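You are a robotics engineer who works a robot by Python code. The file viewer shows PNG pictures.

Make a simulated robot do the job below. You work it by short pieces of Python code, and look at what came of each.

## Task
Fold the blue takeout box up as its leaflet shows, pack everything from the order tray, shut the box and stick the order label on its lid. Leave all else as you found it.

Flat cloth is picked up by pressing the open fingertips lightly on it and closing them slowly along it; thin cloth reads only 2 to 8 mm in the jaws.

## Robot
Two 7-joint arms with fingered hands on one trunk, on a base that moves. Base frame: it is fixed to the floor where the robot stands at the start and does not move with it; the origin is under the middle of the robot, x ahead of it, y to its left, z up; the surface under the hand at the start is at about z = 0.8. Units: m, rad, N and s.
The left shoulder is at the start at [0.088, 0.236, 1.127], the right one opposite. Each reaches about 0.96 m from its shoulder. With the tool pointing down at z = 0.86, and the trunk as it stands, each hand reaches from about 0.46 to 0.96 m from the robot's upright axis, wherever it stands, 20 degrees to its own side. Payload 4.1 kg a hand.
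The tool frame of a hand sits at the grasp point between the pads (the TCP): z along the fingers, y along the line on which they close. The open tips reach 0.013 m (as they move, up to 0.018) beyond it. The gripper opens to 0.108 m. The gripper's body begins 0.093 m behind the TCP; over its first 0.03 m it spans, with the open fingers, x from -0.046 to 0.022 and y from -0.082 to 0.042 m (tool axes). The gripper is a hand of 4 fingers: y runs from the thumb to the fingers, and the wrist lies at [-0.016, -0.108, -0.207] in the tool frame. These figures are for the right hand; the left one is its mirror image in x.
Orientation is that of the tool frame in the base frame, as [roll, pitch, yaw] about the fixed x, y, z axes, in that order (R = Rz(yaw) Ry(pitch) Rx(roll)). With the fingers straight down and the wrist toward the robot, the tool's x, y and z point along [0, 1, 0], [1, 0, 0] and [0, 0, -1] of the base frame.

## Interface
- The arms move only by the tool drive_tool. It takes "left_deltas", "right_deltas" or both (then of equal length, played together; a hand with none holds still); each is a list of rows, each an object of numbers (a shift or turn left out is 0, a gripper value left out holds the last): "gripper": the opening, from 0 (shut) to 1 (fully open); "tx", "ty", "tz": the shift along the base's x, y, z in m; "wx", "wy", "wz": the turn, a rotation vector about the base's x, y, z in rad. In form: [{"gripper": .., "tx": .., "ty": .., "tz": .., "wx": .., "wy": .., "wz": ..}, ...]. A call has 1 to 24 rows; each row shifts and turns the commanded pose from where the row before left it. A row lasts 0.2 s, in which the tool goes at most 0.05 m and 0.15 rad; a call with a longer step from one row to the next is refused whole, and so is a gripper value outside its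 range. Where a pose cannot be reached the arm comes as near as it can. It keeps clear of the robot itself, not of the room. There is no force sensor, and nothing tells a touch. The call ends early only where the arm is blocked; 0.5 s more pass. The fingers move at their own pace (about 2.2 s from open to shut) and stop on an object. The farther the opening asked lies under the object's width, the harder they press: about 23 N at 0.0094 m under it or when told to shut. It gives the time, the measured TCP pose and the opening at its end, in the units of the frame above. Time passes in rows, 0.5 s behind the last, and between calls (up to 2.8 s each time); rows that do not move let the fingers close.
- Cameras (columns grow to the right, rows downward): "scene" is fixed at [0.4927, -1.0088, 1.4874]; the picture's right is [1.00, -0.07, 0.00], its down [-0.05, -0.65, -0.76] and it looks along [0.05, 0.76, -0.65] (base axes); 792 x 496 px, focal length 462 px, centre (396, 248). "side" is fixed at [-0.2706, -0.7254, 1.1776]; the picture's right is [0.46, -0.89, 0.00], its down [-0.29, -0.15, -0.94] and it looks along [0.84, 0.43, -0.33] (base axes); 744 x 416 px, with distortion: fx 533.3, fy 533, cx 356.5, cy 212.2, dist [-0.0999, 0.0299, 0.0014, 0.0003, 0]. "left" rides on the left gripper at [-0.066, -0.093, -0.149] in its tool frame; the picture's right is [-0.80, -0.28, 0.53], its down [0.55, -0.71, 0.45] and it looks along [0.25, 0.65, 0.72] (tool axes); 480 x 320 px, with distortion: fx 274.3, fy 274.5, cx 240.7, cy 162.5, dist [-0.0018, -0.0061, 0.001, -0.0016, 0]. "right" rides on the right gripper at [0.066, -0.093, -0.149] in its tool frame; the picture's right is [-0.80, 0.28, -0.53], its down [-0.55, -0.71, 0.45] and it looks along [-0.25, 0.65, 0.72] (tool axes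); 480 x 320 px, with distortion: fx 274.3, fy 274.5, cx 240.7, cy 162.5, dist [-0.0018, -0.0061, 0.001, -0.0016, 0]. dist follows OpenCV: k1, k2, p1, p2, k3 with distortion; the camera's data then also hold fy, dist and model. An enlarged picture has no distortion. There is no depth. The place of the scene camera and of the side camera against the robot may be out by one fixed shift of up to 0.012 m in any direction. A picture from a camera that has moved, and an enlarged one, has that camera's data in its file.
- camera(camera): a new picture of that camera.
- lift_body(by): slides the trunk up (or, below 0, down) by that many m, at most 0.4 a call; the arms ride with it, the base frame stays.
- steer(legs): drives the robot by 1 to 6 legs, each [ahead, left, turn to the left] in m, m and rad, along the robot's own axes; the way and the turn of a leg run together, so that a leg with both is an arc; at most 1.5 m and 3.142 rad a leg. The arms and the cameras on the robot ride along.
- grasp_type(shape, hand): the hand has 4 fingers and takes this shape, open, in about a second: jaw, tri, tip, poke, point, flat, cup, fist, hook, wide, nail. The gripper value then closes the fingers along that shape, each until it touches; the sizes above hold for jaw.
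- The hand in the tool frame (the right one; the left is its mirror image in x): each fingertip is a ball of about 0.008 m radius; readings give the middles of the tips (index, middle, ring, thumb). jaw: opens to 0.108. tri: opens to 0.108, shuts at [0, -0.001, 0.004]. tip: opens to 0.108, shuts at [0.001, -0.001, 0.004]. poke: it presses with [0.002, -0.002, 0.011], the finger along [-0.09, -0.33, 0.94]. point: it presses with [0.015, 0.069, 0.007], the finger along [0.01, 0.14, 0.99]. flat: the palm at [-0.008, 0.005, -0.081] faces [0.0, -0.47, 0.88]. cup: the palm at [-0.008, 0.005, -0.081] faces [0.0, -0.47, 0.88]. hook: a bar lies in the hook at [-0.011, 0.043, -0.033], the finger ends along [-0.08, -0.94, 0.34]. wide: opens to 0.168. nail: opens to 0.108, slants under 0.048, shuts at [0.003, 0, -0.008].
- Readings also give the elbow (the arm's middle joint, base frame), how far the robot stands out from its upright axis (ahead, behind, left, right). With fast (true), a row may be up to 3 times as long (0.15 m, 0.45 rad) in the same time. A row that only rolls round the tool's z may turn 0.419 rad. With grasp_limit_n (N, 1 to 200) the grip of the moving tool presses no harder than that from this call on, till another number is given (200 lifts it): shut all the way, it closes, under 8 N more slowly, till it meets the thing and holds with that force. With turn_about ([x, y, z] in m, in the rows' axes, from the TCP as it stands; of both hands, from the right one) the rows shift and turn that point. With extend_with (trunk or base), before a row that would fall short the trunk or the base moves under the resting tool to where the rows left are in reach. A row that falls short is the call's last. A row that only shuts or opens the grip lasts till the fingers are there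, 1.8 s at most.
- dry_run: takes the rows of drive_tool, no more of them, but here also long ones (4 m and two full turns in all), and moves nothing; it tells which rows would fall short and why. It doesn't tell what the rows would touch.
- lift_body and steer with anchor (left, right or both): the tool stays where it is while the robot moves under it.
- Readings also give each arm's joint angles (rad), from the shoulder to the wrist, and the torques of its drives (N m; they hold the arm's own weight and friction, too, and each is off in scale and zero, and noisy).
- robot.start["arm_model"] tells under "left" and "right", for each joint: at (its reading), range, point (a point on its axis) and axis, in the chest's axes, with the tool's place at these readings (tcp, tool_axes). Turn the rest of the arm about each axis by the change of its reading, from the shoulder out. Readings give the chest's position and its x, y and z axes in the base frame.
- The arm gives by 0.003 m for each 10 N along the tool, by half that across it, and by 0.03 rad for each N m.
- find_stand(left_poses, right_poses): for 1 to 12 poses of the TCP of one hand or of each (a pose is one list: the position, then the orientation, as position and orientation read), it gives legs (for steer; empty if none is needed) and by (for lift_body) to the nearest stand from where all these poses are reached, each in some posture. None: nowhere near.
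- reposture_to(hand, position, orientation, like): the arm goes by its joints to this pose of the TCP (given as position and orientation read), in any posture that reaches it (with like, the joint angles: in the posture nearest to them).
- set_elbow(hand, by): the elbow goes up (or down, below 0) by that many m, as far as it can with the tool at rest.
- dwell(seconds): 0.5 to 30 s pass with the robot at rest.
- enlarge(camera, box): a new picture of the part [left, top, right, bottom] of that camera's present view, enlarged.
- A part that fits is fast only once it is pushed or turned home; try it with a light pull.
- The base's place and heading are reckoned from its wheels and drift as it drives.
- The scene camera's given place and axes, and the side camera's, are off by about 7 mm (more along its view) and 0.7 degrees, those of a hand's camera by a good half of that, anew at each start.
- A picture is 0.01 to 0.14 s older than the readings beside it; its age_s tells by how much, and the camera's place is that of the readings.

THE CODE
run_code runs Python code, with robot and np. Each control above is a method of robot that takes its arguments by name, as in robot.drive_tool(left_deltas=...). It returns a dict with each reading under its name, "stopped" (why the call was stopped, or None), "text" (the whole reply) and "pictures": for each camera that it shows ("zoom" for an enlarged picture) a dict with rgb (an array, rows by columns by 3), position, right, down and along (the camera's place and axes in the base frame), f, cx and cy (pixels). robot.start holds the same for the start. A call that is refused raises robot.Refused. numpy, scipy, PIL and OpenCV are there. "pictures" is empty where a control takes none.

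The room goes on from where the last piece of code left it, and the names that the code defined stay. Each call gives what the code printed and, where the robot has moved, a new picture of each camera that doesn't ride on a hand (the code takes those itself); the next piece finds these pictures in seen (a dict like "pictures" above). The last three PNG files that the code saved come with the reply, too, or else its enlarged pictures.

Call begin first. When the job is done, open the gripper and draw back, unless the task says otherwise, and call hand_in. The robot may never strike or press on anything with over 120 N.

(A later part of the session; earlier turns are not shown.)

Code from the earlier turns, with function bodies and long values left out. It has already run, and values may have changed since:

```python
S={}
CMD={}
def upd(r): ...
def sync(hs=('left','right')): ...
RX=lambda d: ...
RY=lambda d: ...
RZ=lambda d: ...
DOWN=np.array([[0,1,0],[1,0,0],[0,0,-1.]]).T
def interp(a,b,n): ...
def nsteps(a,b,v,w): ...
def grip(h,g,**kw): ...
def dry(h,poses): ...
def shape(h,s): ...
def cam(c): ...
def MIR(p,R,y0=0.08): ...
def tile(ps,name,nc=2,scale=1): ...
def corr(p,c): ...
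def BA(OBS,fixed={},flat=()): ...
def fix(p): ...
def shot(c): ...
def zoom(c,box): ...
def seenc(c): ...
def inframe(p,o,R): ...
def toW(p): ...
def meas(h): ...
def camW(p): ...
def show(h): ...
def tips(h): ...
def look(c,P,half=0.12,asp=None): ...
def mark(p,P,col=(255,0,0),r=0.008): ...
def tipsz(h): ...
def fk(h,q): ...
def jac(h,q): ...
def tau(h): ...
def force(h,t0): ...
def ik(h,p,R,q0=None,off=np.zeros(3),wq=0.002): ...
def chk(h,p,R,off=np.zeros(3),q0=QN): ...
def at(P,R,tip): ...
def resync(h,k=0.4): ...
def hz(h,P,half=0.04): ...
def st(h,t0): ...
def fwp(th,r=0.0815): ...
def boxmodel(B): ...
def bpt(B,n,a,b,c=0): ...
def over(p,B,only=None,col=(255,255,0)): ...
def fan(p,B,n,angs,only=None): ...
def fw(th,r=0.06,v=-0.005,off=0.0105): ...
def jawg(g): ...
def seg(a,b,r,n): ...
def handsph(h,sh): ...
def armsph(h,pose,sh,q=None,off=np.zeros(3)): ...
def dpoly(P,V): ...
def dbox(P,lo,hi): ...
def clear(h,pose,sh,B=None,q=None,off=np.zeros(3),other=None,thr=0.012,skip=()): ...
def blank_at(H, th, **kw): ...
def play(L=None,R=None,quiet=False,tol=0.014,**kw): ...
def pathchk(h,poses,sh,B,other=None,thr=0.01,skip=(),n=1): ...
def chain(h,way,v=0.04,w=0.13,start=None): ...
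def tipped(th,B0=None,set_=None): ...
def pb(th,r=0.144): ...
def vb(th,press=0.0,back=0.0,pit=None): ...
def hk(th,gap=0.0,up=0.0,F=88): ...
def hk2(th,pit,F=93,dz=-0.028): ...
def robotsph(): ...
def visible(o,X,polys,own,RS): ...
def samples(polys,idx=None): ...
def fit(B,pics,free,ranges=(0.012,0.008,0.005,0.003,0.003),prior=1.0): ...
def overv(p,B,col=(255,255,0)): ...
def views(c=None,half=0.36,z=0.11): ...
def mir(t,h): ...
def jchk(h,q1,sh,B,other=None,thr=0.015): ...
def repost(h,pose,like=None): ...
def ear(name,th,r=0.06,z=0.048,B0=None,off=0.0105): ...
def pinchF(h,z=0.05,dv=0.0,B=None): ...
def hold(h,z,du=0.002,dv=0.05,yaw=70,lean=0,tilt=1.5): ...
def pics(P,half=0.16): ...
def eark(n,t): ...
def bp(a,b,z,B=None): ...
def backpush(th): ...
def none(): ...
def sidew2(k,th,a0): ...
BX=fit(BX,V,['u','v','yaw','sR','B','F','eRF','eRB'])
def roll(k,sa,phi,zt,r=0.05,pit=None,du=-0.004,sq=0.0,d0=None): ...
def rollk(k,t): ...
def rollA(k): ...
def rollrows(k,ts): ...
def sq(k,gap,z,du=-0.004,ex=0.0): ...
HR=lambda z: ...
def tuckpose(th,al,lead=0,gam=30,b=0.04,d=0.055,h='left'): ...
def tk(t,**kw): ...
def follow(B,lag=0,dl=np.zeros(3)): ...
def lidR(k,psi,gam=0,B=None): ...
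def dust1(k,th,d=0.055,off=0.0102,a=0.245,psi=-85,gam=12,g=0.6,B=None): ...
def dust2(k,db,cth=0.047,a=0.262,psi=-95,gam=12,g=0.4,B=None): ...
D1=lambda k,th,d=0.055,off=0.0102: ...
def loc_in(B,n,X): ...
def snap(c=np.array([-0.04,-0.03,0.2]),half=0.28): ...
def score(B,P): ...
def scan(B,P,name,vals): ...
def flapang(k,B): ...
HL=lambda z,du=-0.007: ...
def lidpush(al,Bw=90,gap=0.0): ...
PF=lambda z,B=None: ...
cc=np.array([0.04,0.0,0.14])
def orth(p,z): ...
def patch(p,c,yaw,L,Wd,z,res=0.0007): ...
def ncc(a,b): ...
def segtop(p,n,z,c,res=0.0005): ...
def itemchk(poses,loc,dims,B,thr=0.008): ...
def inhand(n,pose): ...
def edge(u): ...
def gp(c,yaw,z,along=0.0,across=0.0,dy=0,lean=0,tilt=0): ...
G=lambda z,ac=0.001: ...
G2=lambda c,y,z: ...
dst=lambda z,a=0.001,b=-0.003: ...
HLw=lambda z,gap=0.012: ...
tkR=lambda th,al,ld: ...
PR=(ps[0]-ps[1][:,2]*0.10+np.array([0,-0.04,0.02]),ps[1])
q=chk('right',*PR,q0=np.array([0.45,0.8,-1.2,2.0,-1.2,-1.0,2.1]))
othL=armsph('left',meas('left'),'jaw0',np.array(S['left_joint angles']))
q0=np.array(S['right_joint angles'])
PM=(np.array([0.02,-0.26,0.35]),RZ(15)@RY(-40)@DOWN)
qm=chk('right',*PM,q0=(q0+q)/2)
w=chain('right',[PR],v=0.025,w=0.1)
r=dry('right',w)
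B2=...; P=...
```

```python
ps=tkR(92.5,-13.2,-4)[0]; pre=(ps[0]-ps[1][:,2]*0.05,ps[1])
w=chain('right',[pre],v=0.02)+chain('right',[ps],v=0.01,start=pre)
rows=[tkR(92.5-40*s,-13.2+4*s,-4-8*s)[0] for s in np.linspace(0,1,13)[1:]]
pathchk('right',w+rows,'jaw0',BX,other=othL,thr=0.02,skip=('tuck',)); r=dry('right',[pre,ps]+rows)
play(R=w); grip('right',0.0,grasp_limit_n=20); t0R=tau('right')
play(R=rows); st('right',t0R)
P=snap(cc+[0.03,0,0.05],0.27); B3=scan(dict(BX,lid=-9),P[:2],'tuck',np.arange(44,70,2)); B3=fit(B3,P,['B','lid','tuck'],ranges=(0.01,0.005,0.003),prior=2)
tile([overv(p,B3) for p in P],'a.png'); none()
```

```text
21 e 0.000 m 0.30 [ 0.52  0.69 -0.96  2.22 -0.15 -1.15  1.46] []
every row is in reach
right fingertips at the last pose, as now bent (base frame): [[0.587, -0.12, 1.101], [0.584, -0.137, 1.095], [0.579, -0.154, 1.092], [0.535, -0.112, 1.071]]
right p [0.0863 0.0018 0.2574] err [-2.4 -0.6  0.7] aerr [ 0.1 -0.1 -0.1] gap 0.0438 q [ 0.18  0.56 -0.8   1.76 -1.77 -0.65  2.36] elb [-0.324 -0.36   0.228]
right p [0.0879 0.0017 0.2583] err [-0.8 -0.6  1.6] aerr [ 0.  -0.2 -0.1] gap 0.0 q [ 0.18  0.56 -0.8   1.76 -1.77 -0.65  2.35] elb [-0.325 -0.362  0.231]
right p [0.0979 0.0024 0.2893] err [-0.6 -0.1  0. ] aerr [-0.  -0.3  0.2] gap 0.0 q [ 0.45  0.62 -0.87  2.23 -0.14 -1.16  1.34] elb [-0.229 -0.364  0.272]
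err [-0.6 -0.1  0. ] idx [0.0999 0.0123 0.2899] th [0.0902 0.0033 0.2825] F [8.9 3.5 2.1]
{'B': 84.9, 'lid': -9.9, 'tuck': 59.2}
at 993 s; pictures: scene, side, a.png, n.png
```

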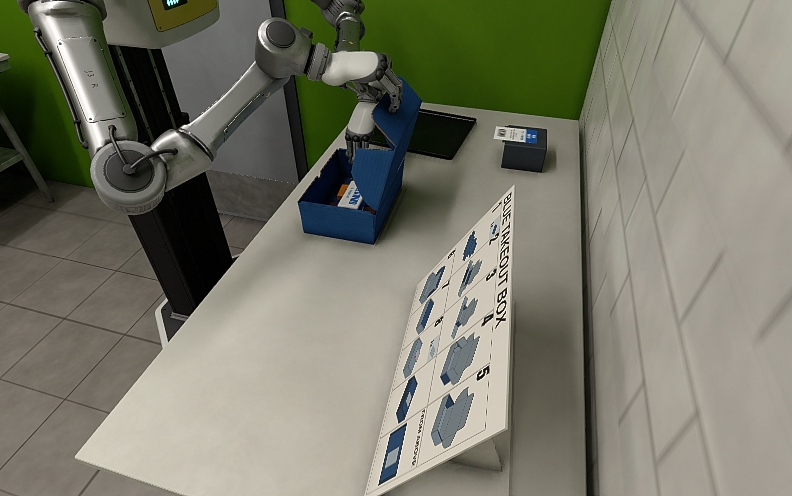

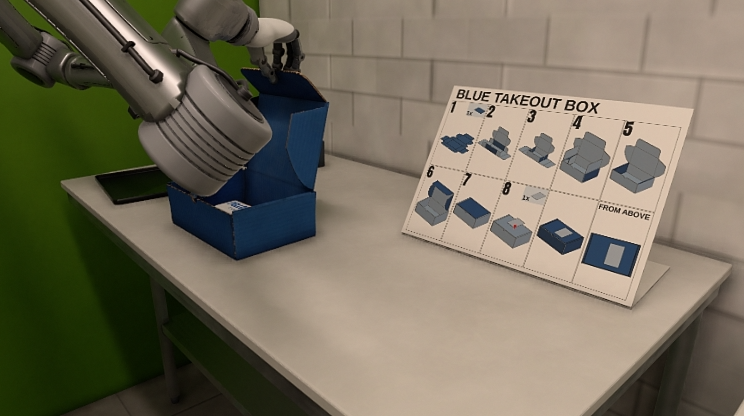

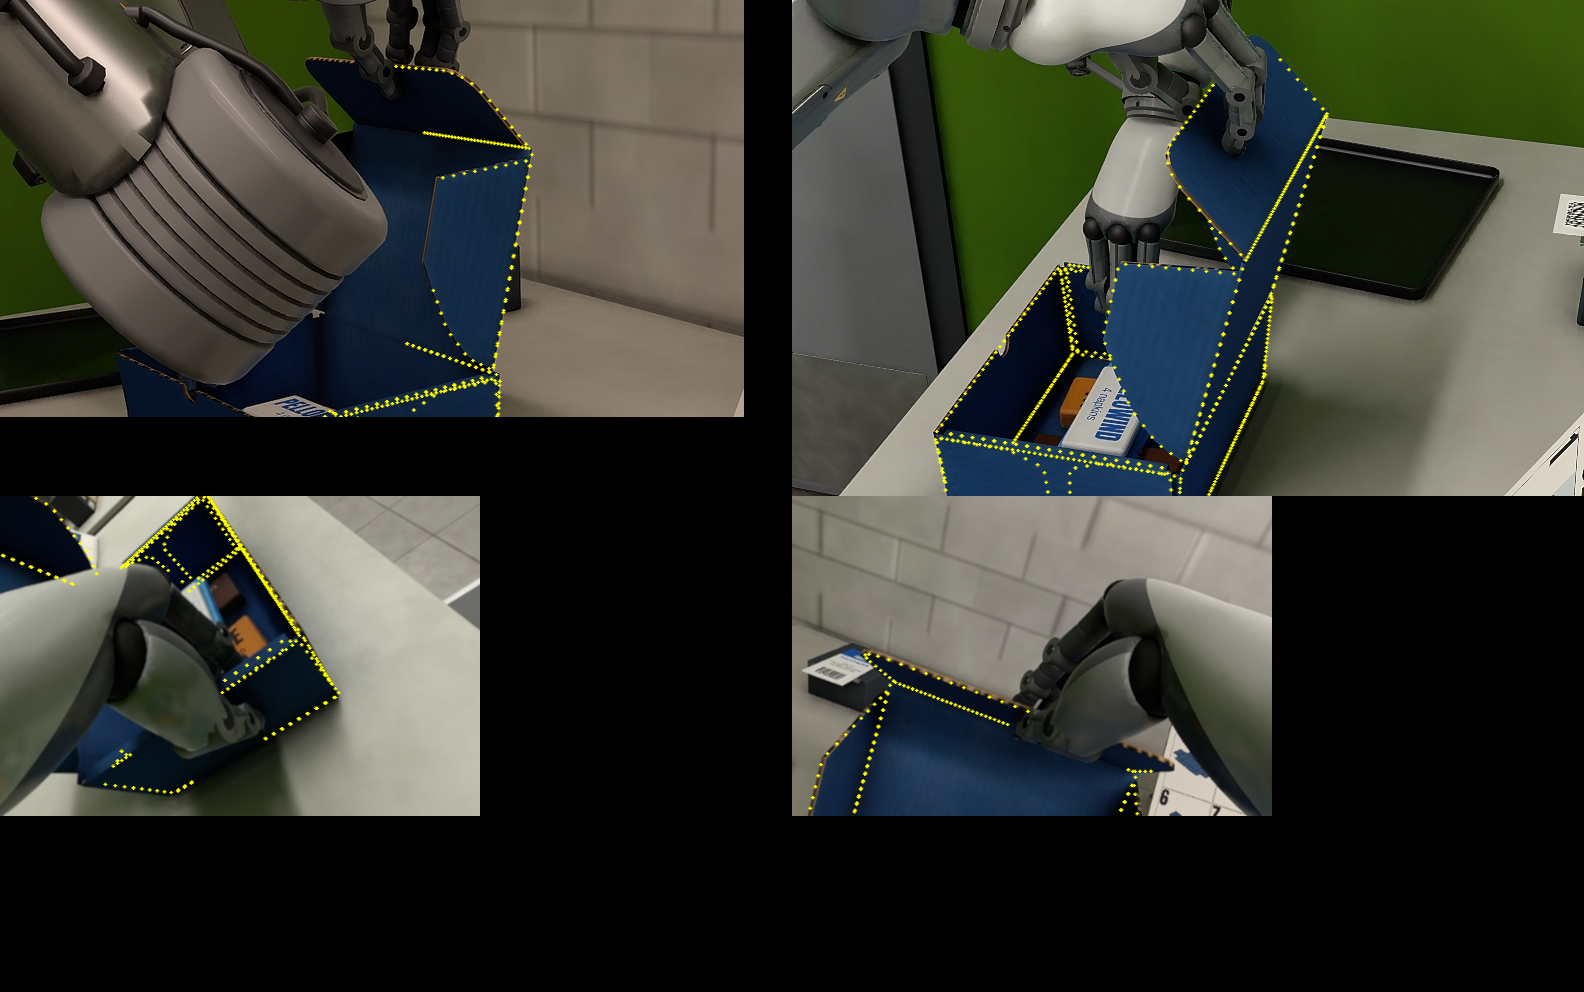

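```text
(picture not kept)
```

```python
play(R=[tkR(52.5-11*s,-9.2+1.5*s,-12-2*s)[0] for s in np.linspace(0,1,5)[1:]])
P=snap(cc+[0.03,0,0.05],0.27); B3=fit(dict(B3,tuck=50,lid=-8.5),P,['B','lid','tuck'],ranges=(0.01,0.005,0.003),prior=2)
play(R=[tkR(41.5+24*s,-7.7-2*s,-14+12*s)[0] for s in np.linspace(0,1,8)[1:]]); grip('right',0.4)
pr=CMD['right']; play(R=chain('right',[(pr[0]-pr[1][:,2]*0.055,pr[1])],v=0.015))
P=snap(cc+[0.03,0,0.05],0.27); B3=scan(dict(BX,lid=-9),P[:2],'tuck',np.arange(56,90,2)); B3=fit(B3,P,['B','lid','tuck'],ranges=(0.01,0.005,0.003),prior=2)
tile([overv(p,B3) for p in P],'a.png'); none()
```

```text
right p [0.1015 0.0035 0.2975] err [-0.9  0.9  2.2] aerr [ 0.1 -0.2  0.2] gap 0.0 q [ 0.56  0.64 -0.83  2.25  0.16 -1.32  1.34] elb [-0.191 -0.365  0.304]
{'B': 85.3, 'lid': -8.6, 'tuck': 45.9}
right p [0.091  0.0013 0.2817] err [ 0.8 -1.   1.5] aerr [ 0.2  0.  -0. ] gap 0.0 q [ 0.2   0.52 -0.82  2.06 -0.78 -0.73  1.49] elb [-0.318 -0.349  0.225]
right p [0.0911 0.0008 0.2813] err [ 0.9 -1.5  1.1] aerr [ 0.3  0.1 -0.2] gap 0.0411 q [ 0.2   0.52 -0.82  2.06 -0.78 -0.73  1.49] elb [-0.318 -0.349  0.225]
right p [ 0.0533 -0.0186  0.3129] err [ 1.1  0.3 -0.8] aerr [ 0.3  0.1 -0.2] gap 0.0411 q [ 0.17  0.61 -0.83  2.24 -0.73 -0.82  1.44] elb [-0.332 -0.378  0.237]
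{'B': 85.3, 'lid': -11.0, 'tuck': 70.4}
at 1000 s; pictures: scene, side, a.png, n.png
```

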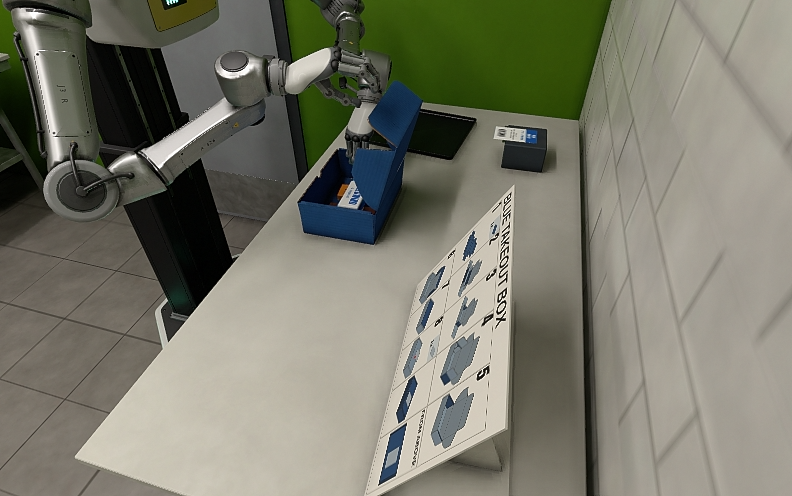

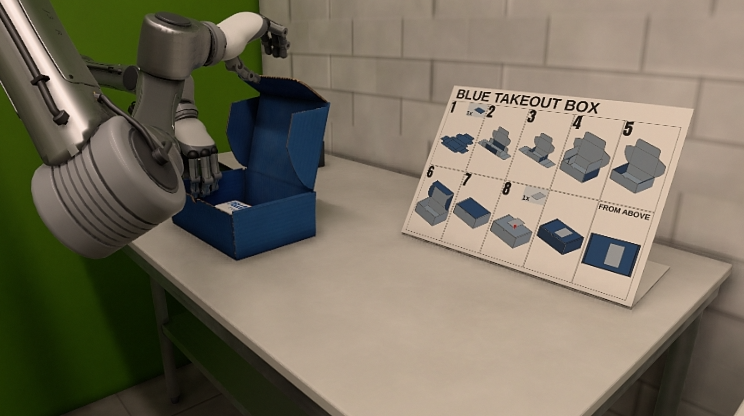

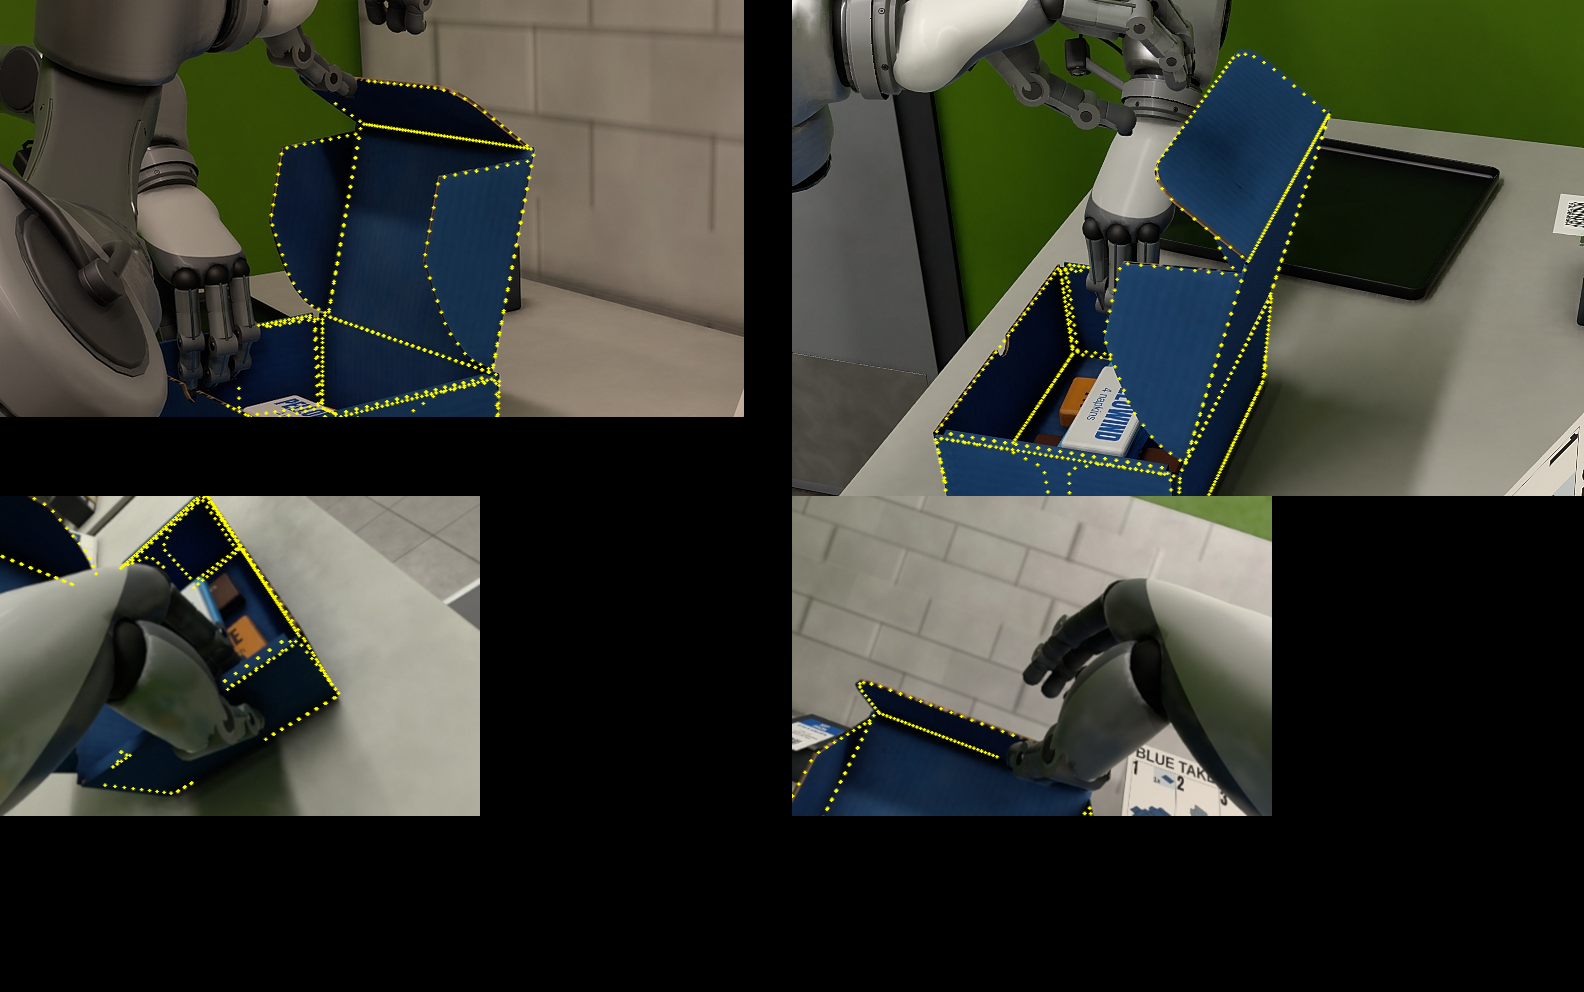

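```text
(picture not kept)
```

```python
BX.update(B=85.3,lid=-11,tuck=71)
grip('left',0.35)
pl=CMD['left']; pr=CMD['right']
play(L=chain('left',[(pl[0]+np.array([0,0,0.07]),pl[1]),(pl[0]+np.array([0.0,0.12,0.11]),pl[1])],v=0.02),R=chain('right',[(pr[0]+np.array([-0.02,-0.08,0.0]),pr[1]),(np.array([0.02,-0.26,0.27]),pr[1])],v=0.025))
upd(robot.lift_body(by=0.06)); sync(); show('left'); show('right')
def corner(al,th,Bw=85,d=0.045,r=0.03,b=0.0,gam=12,oT=0.0,oF=0.0,g=None):
    B=dict(BX,lid=al,tuck=th,B=Bw)
    T=bpt(B,'tuck',0.331+d,b,-0.0098-oT); F=bpt(B,'lid',0.331-r,b,-0.0098-oF)
    D=RZ(-BX['yaw'])@(F-T); dist=np.hypot(D[0],D[2]); pit=np.degrees(np.arctan2(D[2],D[0]))
    R=RZ(BX['yaw'])@RY(-pit)@RX(gam)@DOWN
    gg=float(np.clip((dist-0.0165)/0.107,0,1))
    return ((T+F)/2-R@np.array([-0.006,0,0.0035]),R,gg),B,pit
def backstop(z=0.03,gap=0.002):
    R=RZ(BX['yaw'])@RY(9)@RZ(-82.5)@DOWN
    return at(bp(0.088+0.009+gap,0.0,z),R,[-0.001,0,0.003])
def pushlid(al,h=0.135,gap=0.0):
    B=dict(BX,lid=al,B=87); return at(bpt(B,'lid',0.167+h,0.0,-0.0098-gap),RZ(BX['yaw']-75)@DOWN,[-0.009,0.008,0.004]),B
q=np.array(S['left_joint angles'])
for al,gap in ((-13,0.03),(10,0),(35,0),(58,0)):
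    ps,B=pushlid(al,gap=gap); q=chk('left',*ps,q0=q); print('    ',ps[0].round(3),clear('left',ps,'jaw0',B,q,thr=0.02))
qb=chk('left',*backstop(),q0=q); print(clear('left',backstop(),'jaw',dict(BX,lid=42),qb,thr=0.025,skip=('base','eLB','eRB')))
othL=armsph('left',backstop(),'jaw',qb)
q=np.array(S['right_joint angles'])
for al,th in ((46,72),(56,80),(62,97),(70,96),(80,90)):
    ps,B,pit=corner(al,th); q=chk('right',*ps[:2],q0=q); print('    ',ps[0].round(3),'g %.2f pit %.0f'%(ps[2],pit),'tip',loc_in(B,'base',bpt(B,'tuck',0.408,0,-0.0015)).round(4),clear('right',ps[:2],'jaw',B,q,other=othL,thr=0.02,skip=('lid','tuck')))
```

```text
left p [-0.0301  0.1337  0.0575] err [ 0.9  2.2 -0.5] aerr [ 0.2  0.1 -0. ] gap 0.038 q [ 0.6   0.75 -1.14  1.99  1.08 -0.9  -0.41] elb [-0.211  0.52   0.324]
left p [-0.03    0.2503  0.1664] err [ 0.9 -1.3 -1.6] aerr [ 0.2  0.1 -0. ] gap 0.0383 q [ 0.63  1.12 -0.96  2.2   1.44 -0.93 -0.55] elb [-0.24   0.616  0.43 ]
right p [ 0.0198 -0.2589  0.2715] err [-0.2  1.1  1.5] aerr [ 0.3  0.1 -0.2] gap 0.0411 q [-0.35  0.75 -0.13  2.08 -0.75 -0.02  1.66] elb [-0.516 -0.434  0.285]
left p [-0.0294  0.2509  0.2263] err [0. 0. 0.] aerr [0. 0. 0.] gap 0.0383 q [ 0.63  1.12 -0.96  2.2   1.45 -0.93 -0.55] elb [-0.244  0.614  0.493]
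right p [ 0.0183 -0.2579  0.3318] err [0. 0. 0.] aerr [0. 0. 0.] gap 0.0411 q [-0.35  0.76 -0.13  2.08 -0.77 -0.02  1.69] elb [-0.516 -0.439  0.343]
left e 0.0000 m 0.83 [ 1.    0.43 -1.08  1.42  1.24 -0.93 -0.28] elb [-0.08  0.38  0.44] wr [0.16 0.13 0.41]
     [0.172 0.025 0.207] ['th-lid 12', 'th-tuck 12']
left e 0.0000 m 0.74 [ 0.89  0.52 -1.09  1.78  1.04 -1.01 -0.02] elb [-0.11  0.42  0.42] wr [0.08 0.13 0.43]
     [0.09  0.024 0.224] ['f0-lid 0', 'f1-lid 18', 'th-lid -1', 'f0-tuck 10', 'th-tuck 0']
left e 0.0000 m 0.58 [ 0.79  0.54 -1.12  1.93  0.89 -1.04  0.09] elb [-0.14  0.44  0.39] wr [0.02 0.13 0.42]
     [0.033 0.022 0.208] ['f0-lid 0', 'f1-lid 15', 'th-lid 2', 'f0-tuck 18', 'th-tuck 11']
left e 0.0000 m 0.53 [ 0.69  0.53 -1.16  1.98  0.76 -1.03  0.13] elb [-0.17  0.44  0.36] wr [-0.02  0.13  0.38]
     [-0.008  0.022  0.174] ['f0-lid -1', 'f1-lid 10', 'th-lid 2', 'th-tuck 18']
left e 0.0001 m 0.58 [ 0.79  0.18 -0.98  1.01  1.32 -0.96 -0.76] elb [-0.13  0.3   0.36] wr [0.13 0.12 0.24]
['f0-table 20', 'f1-table 17', 'f2-table 18', 'th-table 22', 'f0-B 2', 'f1-B 21', 'th-B -4', 'palm-B 15', 'f0-lid 6', 'f1-lid 24', 'th-lid -4', 'palm-lid 13', 'cam-lid 11', 'cam-dL 17']
right e 0.0001 m 0.32 [ 0.26  0.36 -0.86  2.19  0.07 -1.61  1.11] elb [-0.3  -0.29  0.26] wr [-0.11 -0.04  0.41]
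     [-0.023  0.016  0.2  ] g 0.53 pit -6 tip [-0.0878 -0.      0.1778] []
right e 0.0000 m 0.35 [ 0.1   0.41 -0.99  2.16 -0.32 -1.32  1.18] elb [-0.36 -0.31  0.26] wr [-0.18 -0.05  0.36]
     [-0.041  0.016  0.175] g 0.51 pit 9 tip [-0.0953 -0.      0.1365] []
right e 0.0000 m 0.51 [-0.01  0.45 -1.06  2.   -0.79 -1.01  1.42] elb [-0.41 -0.32  0.26] wr [-0.23 -0.05  0.29]
     [-0.046  0.016  0.156] g 0.46 pit 25 tip [-0.0814  0.      0.1035] []
right e 0.0000 m 0.64 [-0.05  0.47 -1.07  1.87 -1.07 -0.9   1.66] elb [-0.43 -0.33  0.26] wr [-0.25 -0.05  0.24]
     [-0.055  0.016  0.136] g 0.46 pit 33 tip [-0.0839  0.      0.0797] ['th-F 13']
right e 0.0000 m 0.78 [-0.04  0.49 -1.12  1.73 -1.33 -0.89  1.94] elb [-0.42 -0.34  0.26] wr [-0.27 -0.05  0.2 ]
     [-0.063  0.016  0.111] g 0.48 pit 39 tip [-0.0886  0.      0.0511] ['th-F 12']
at 1006 s; pictures: scene, side
```

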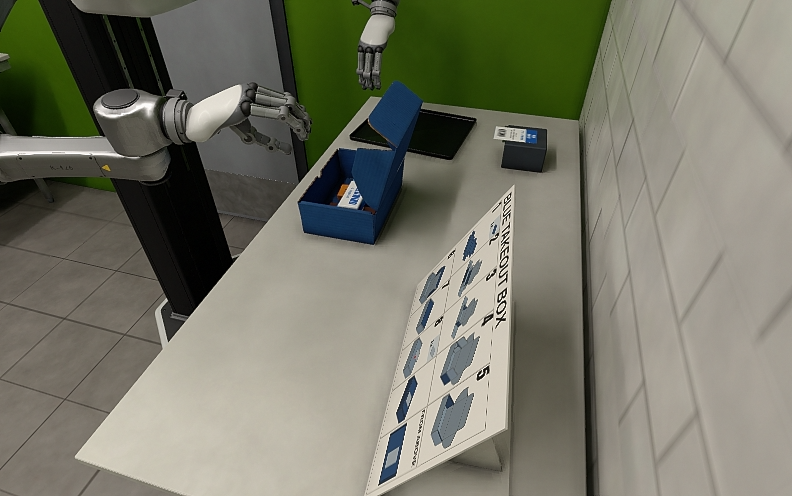

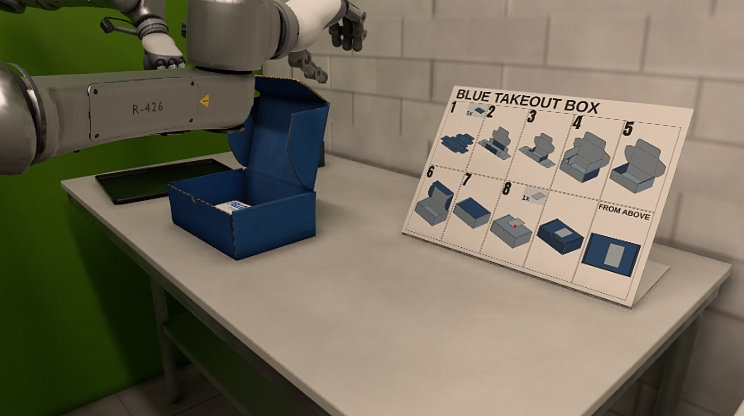

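```python
p0=pushlid(-13,gap=0.03)[0]
w=chain('left',[(np.array([0.16,0.24,0.225]),p0[1]),p0],v=0.03); pathchk('left',w,'jaw0',BX,thr=0.012); w[0]=w[0]+(0.0,); play(L=w)
play(L=chain('left',[pushlid(al)[0] for al in (-8,5,20,35)],v=0.01))
P=snap(cc,0.25); B2=scan(dict(BX,B=88),P[:2],'lid',np.arange(22,48,1.5)); B2=fit(B2,P,['u','v','yaw','B','lid','tuck'],ranges=(0.008,0.005,0.003),prior=2)
tile(P[:2]+[overv(p,B2) for p in P[2:]],'a.png'); none()
```

```text
12 e 0.000 m 0.95 [ 0.96  0.54 -1.06  1.51  1.29 -0.94 -0.32] ['th-lid 10', 'th-tuck 10']
13 e 0.000 m 0.89 [ 0.98  0.49 -1.07  1.47  1.26 -0.94 -0.3 ] ['th-lid 10', 'th-tuck 10']
14 e 0.000 m 0.83 [ 1.    0.43 -1.09  1.42  1.24 -0.93 -0.28] ['th-lid 10', 'th-tuck 10']
left p [0.1684 0.0269 0.2069] err [-3.5  1.8 -0.3] aerr [ 0.1  0.  -0.2] gap 0.0 q [ 0.98  0.45 -1.08  1.47  1.22 -0.94 -0.26] elb [-0.085  0.387  0.44 ]
left p [0.0309 0.0211 0.2099] err [-2.3 -1.4  1.8] aerr [ 0.  -0.  -0.2] gap 0.0 q [ 0.81  0.55 -1.14  1.95  0.89 -1.02  0.12] elb [-0.132  0.439  0.403]
{'u': 0.0023, 'v': 0.0224, 'yaw': 1.3, 'B': 88.7, 'lid': 47.6, 'tuck': 75.3}
at 1014 s; pictures: scene, side, a.png, n.png
```

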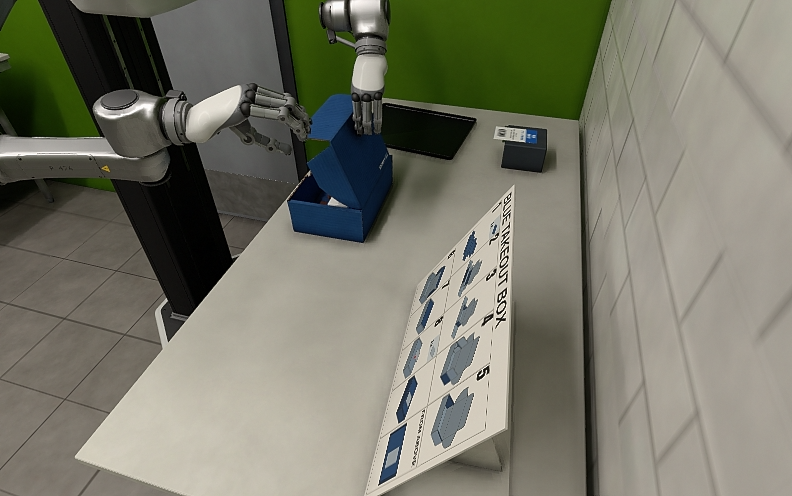

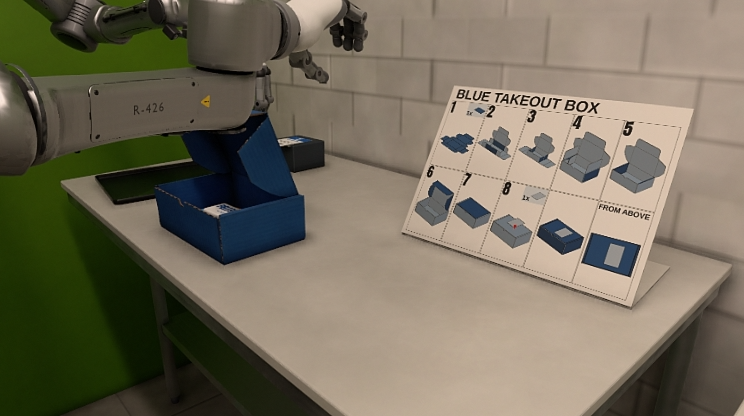

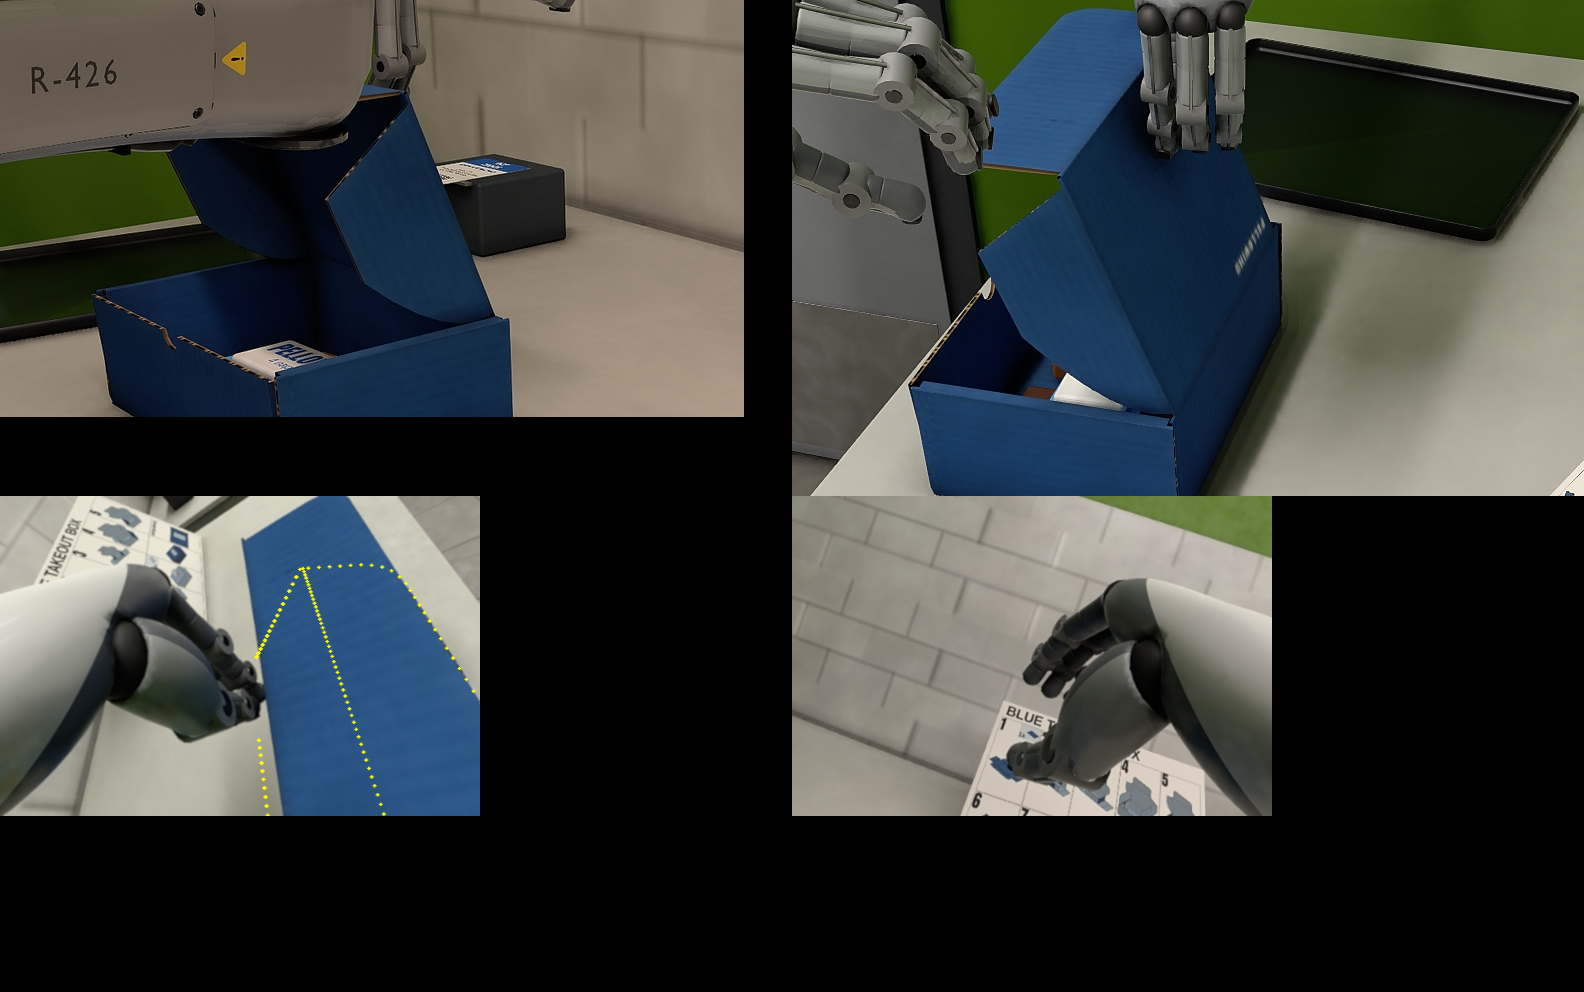

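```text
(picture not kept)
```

```python
B2=dict(BX,B=90,lid=20,tuck=72,u=-0.027)
for it in range(2):
    B2=scan(B2,P[:2],'u',B2['u']+np.arange(-0.012,0.0121,0.002)); B2=scan(B2,P[:2],'lid',B2['lid']+np.arange(-8,8.1,1.5))
B2=fit(B2,P,['u','v','yaw','B','lid','tuck','dR'],ranges=(0.006,0.004,0.003),prior=2)
print(loc_in(B2,'lid',tips('left')).round(3))
tile([overv(p,B2) for p in P[:3]],'a.png'); none()
```

```text
{'u': -0.0242, 'v': 0.0153, 'yaw': 1.3, 'B': 90.9, 'lid': 19.3, 'tuck': 67.8, 'dR': 88.3}
[[ 0.292 -0.001 -0.007]
 [ 0.289  0.006 -0.026]
 [ 0.285  0.008 -0.044]
 [ 0.293  0.007 -0.014]]
at 1014 s; pictures: a.png, n.png
```

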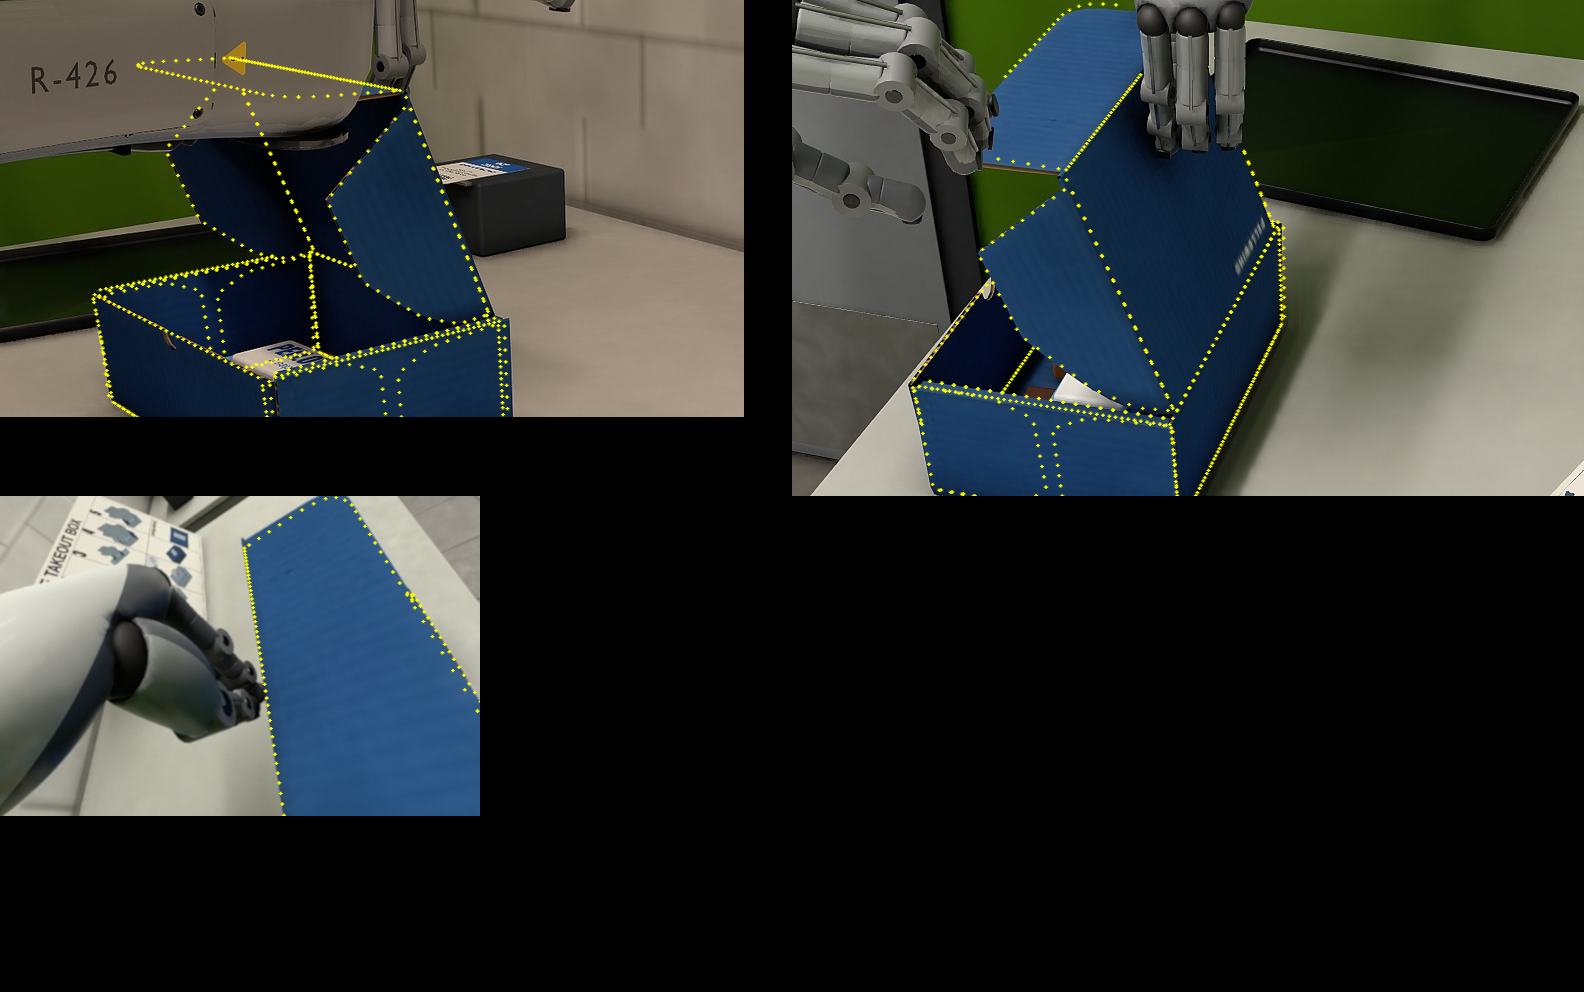

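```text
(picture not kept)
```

```python
BX.update(u=-0.0245,v=0.0135,yaw=1.3,B=90,lid=20,tuck=72,dR=92)
def pushlid(al,h=0.125,gap=0.0):
    B=dict(BX,lid=al,B=90); return at(bpt(B,'lid',0.167+h,0.0,-0.009-gap),RZ(BX['yaw']-75)@DOWN,[-0.009,0.008,0.004]),B
print(pushlid(20)[0][0],CMD['left'][0])
play(L=chain('left',[pushlid(al,h)[0] for al,h in ((26,0.123),(35,0.122),(45,0.122))],v=0.007))
P=snap(cc,0.25); B2=dict(BX,lid=44)
for it in range(2):
    B2=scan(B2,P[:2],'u',B2['u']+np.arange(-0.012,0.0121,0.002)); B2=scan(B2,P[:2],'lid',B2['lid']+np.arange(-8,8.1,1.5))
B2=fit(B2,P,['u','v','yaw','B','lid','tuck'],ranges=(0.006,0.004,0.003),prior=2)
tile(P[:2]+[overv(p,B2) for p in P[:2]],'a.png'); none()
```

```text
[0.0316 0.0248 0.209 ] [0.0333 0.0225 0.2081]
left p [-0.0153  0.0217  0.1826] err [-1.2 -2.1  1.5] aerr [-0.1  0.1  0.1] gap 0.0 q [ 0.7   0.55 -1.18  2.04  0.74 -1.04  0.18] elb [-0.16   0.446  0.372]
{'u': -0.0257, 'v': 0.0204, 'yaw': 0.8, 'B': 89.0, 'lid': 41.9, 'tuck': 70.4}
at 1017 s; pictures: scene, side, a.png, n.png
```

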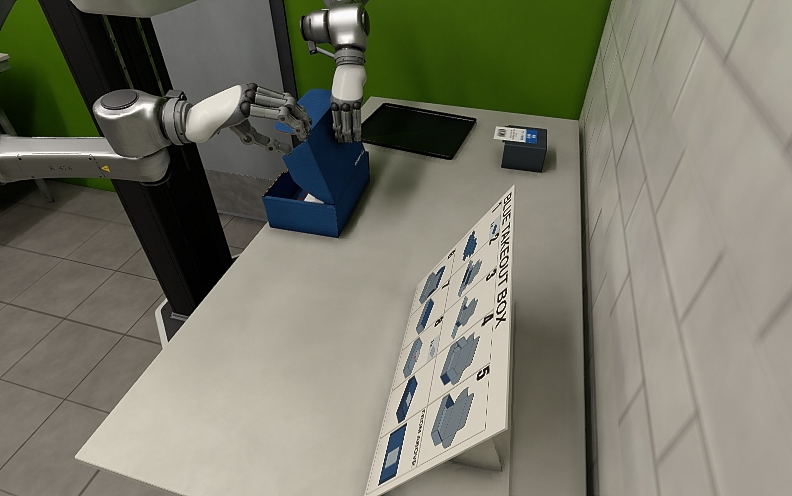

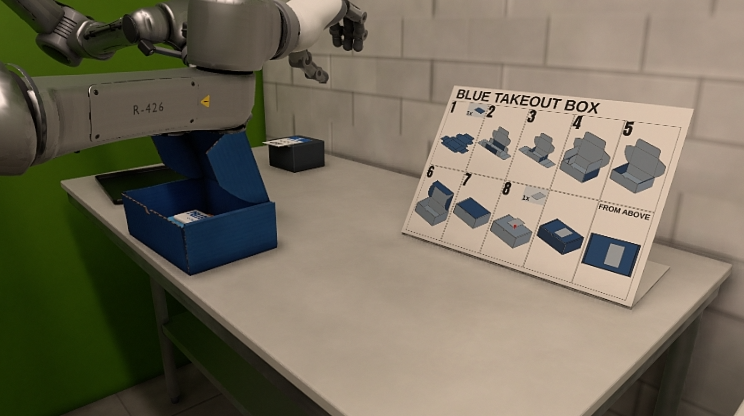

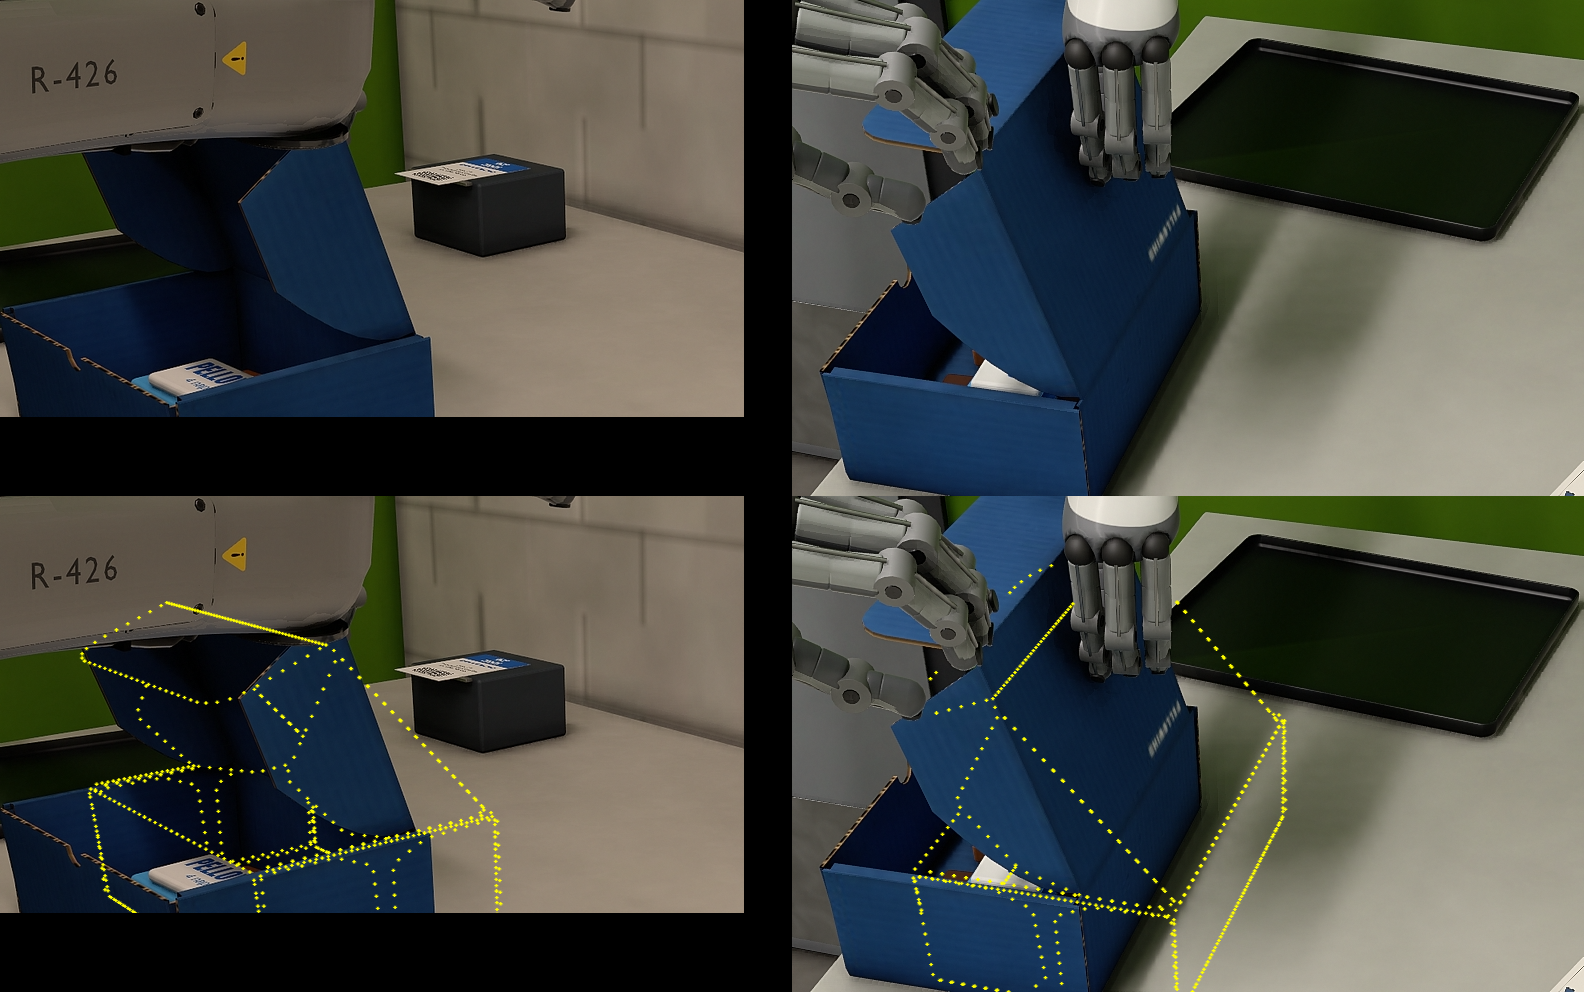

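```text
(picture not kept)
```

```python
pl=CMD['left']
play(L=chain('left',[(pl[0]+np.array([0.04,0,0.012]),pl[1])],v=0.008)+chain('left',[(np.array([0.12,0.12,0.21]),pl[1]),(np.array([0.15,0.23,0.21]),pl[1])],v=0.03,start=(pl[0]+np.array([0.04,0,0.012]),pl[1])))
c2=np.array([-0.06,0.0,0.13]); P=snap(c2,0.25); B2=dict(BX,u=-0.082,lid=10,v=0.015)
for it in range(2):
    B2=scan(B2,P[:2],'u',B2['u']+np.arange(-0.012,0.0121,0.002)); B2=scan(B2,P[:2],'lid',B2['lid']+np.arange(-8,8.1,1.5)); B2=scan(B2,P[:2],'v',B2['v']+np.arange(-0.012,0.0121,0.003)); B2=scan(B2,P[:2],'yaw',B2['yaw']+np.arange(-4,4.1,1))
B2=fit(B2,P,['u','v','yaw','B','lid','tuck','dR','F'],ranges=(0.006,0.004,0.003),prior=2)
tile([overv(p,B2) for p in P[:2]]+[look('scene',bp(0.07,-0.118,0.085,B2),0.05),look('side',bp(0.07,0.118,0.085,B2),0.05)],'a.png'); none()
```

```text
left p [0.1494 0.2328 0.2107] err [-0.6  2.8  0.7] aerr [-0.2  0.1 -0. ] gap 0.0 q [ 0.85  0.86 -1.    1.66  1.48 -0.92 -0.53] elb [-0.149  0.533  0.473]
{'u': -0.086, 'v': 0.0134, 'yaw': 2.4, 'B': 91.1, 'lid': 5.4, 'tuck': 68.9, 'dR': 90.0, 'F': 87.0}
at 1020 s; pictures: scene, side, a.png, n.png
```

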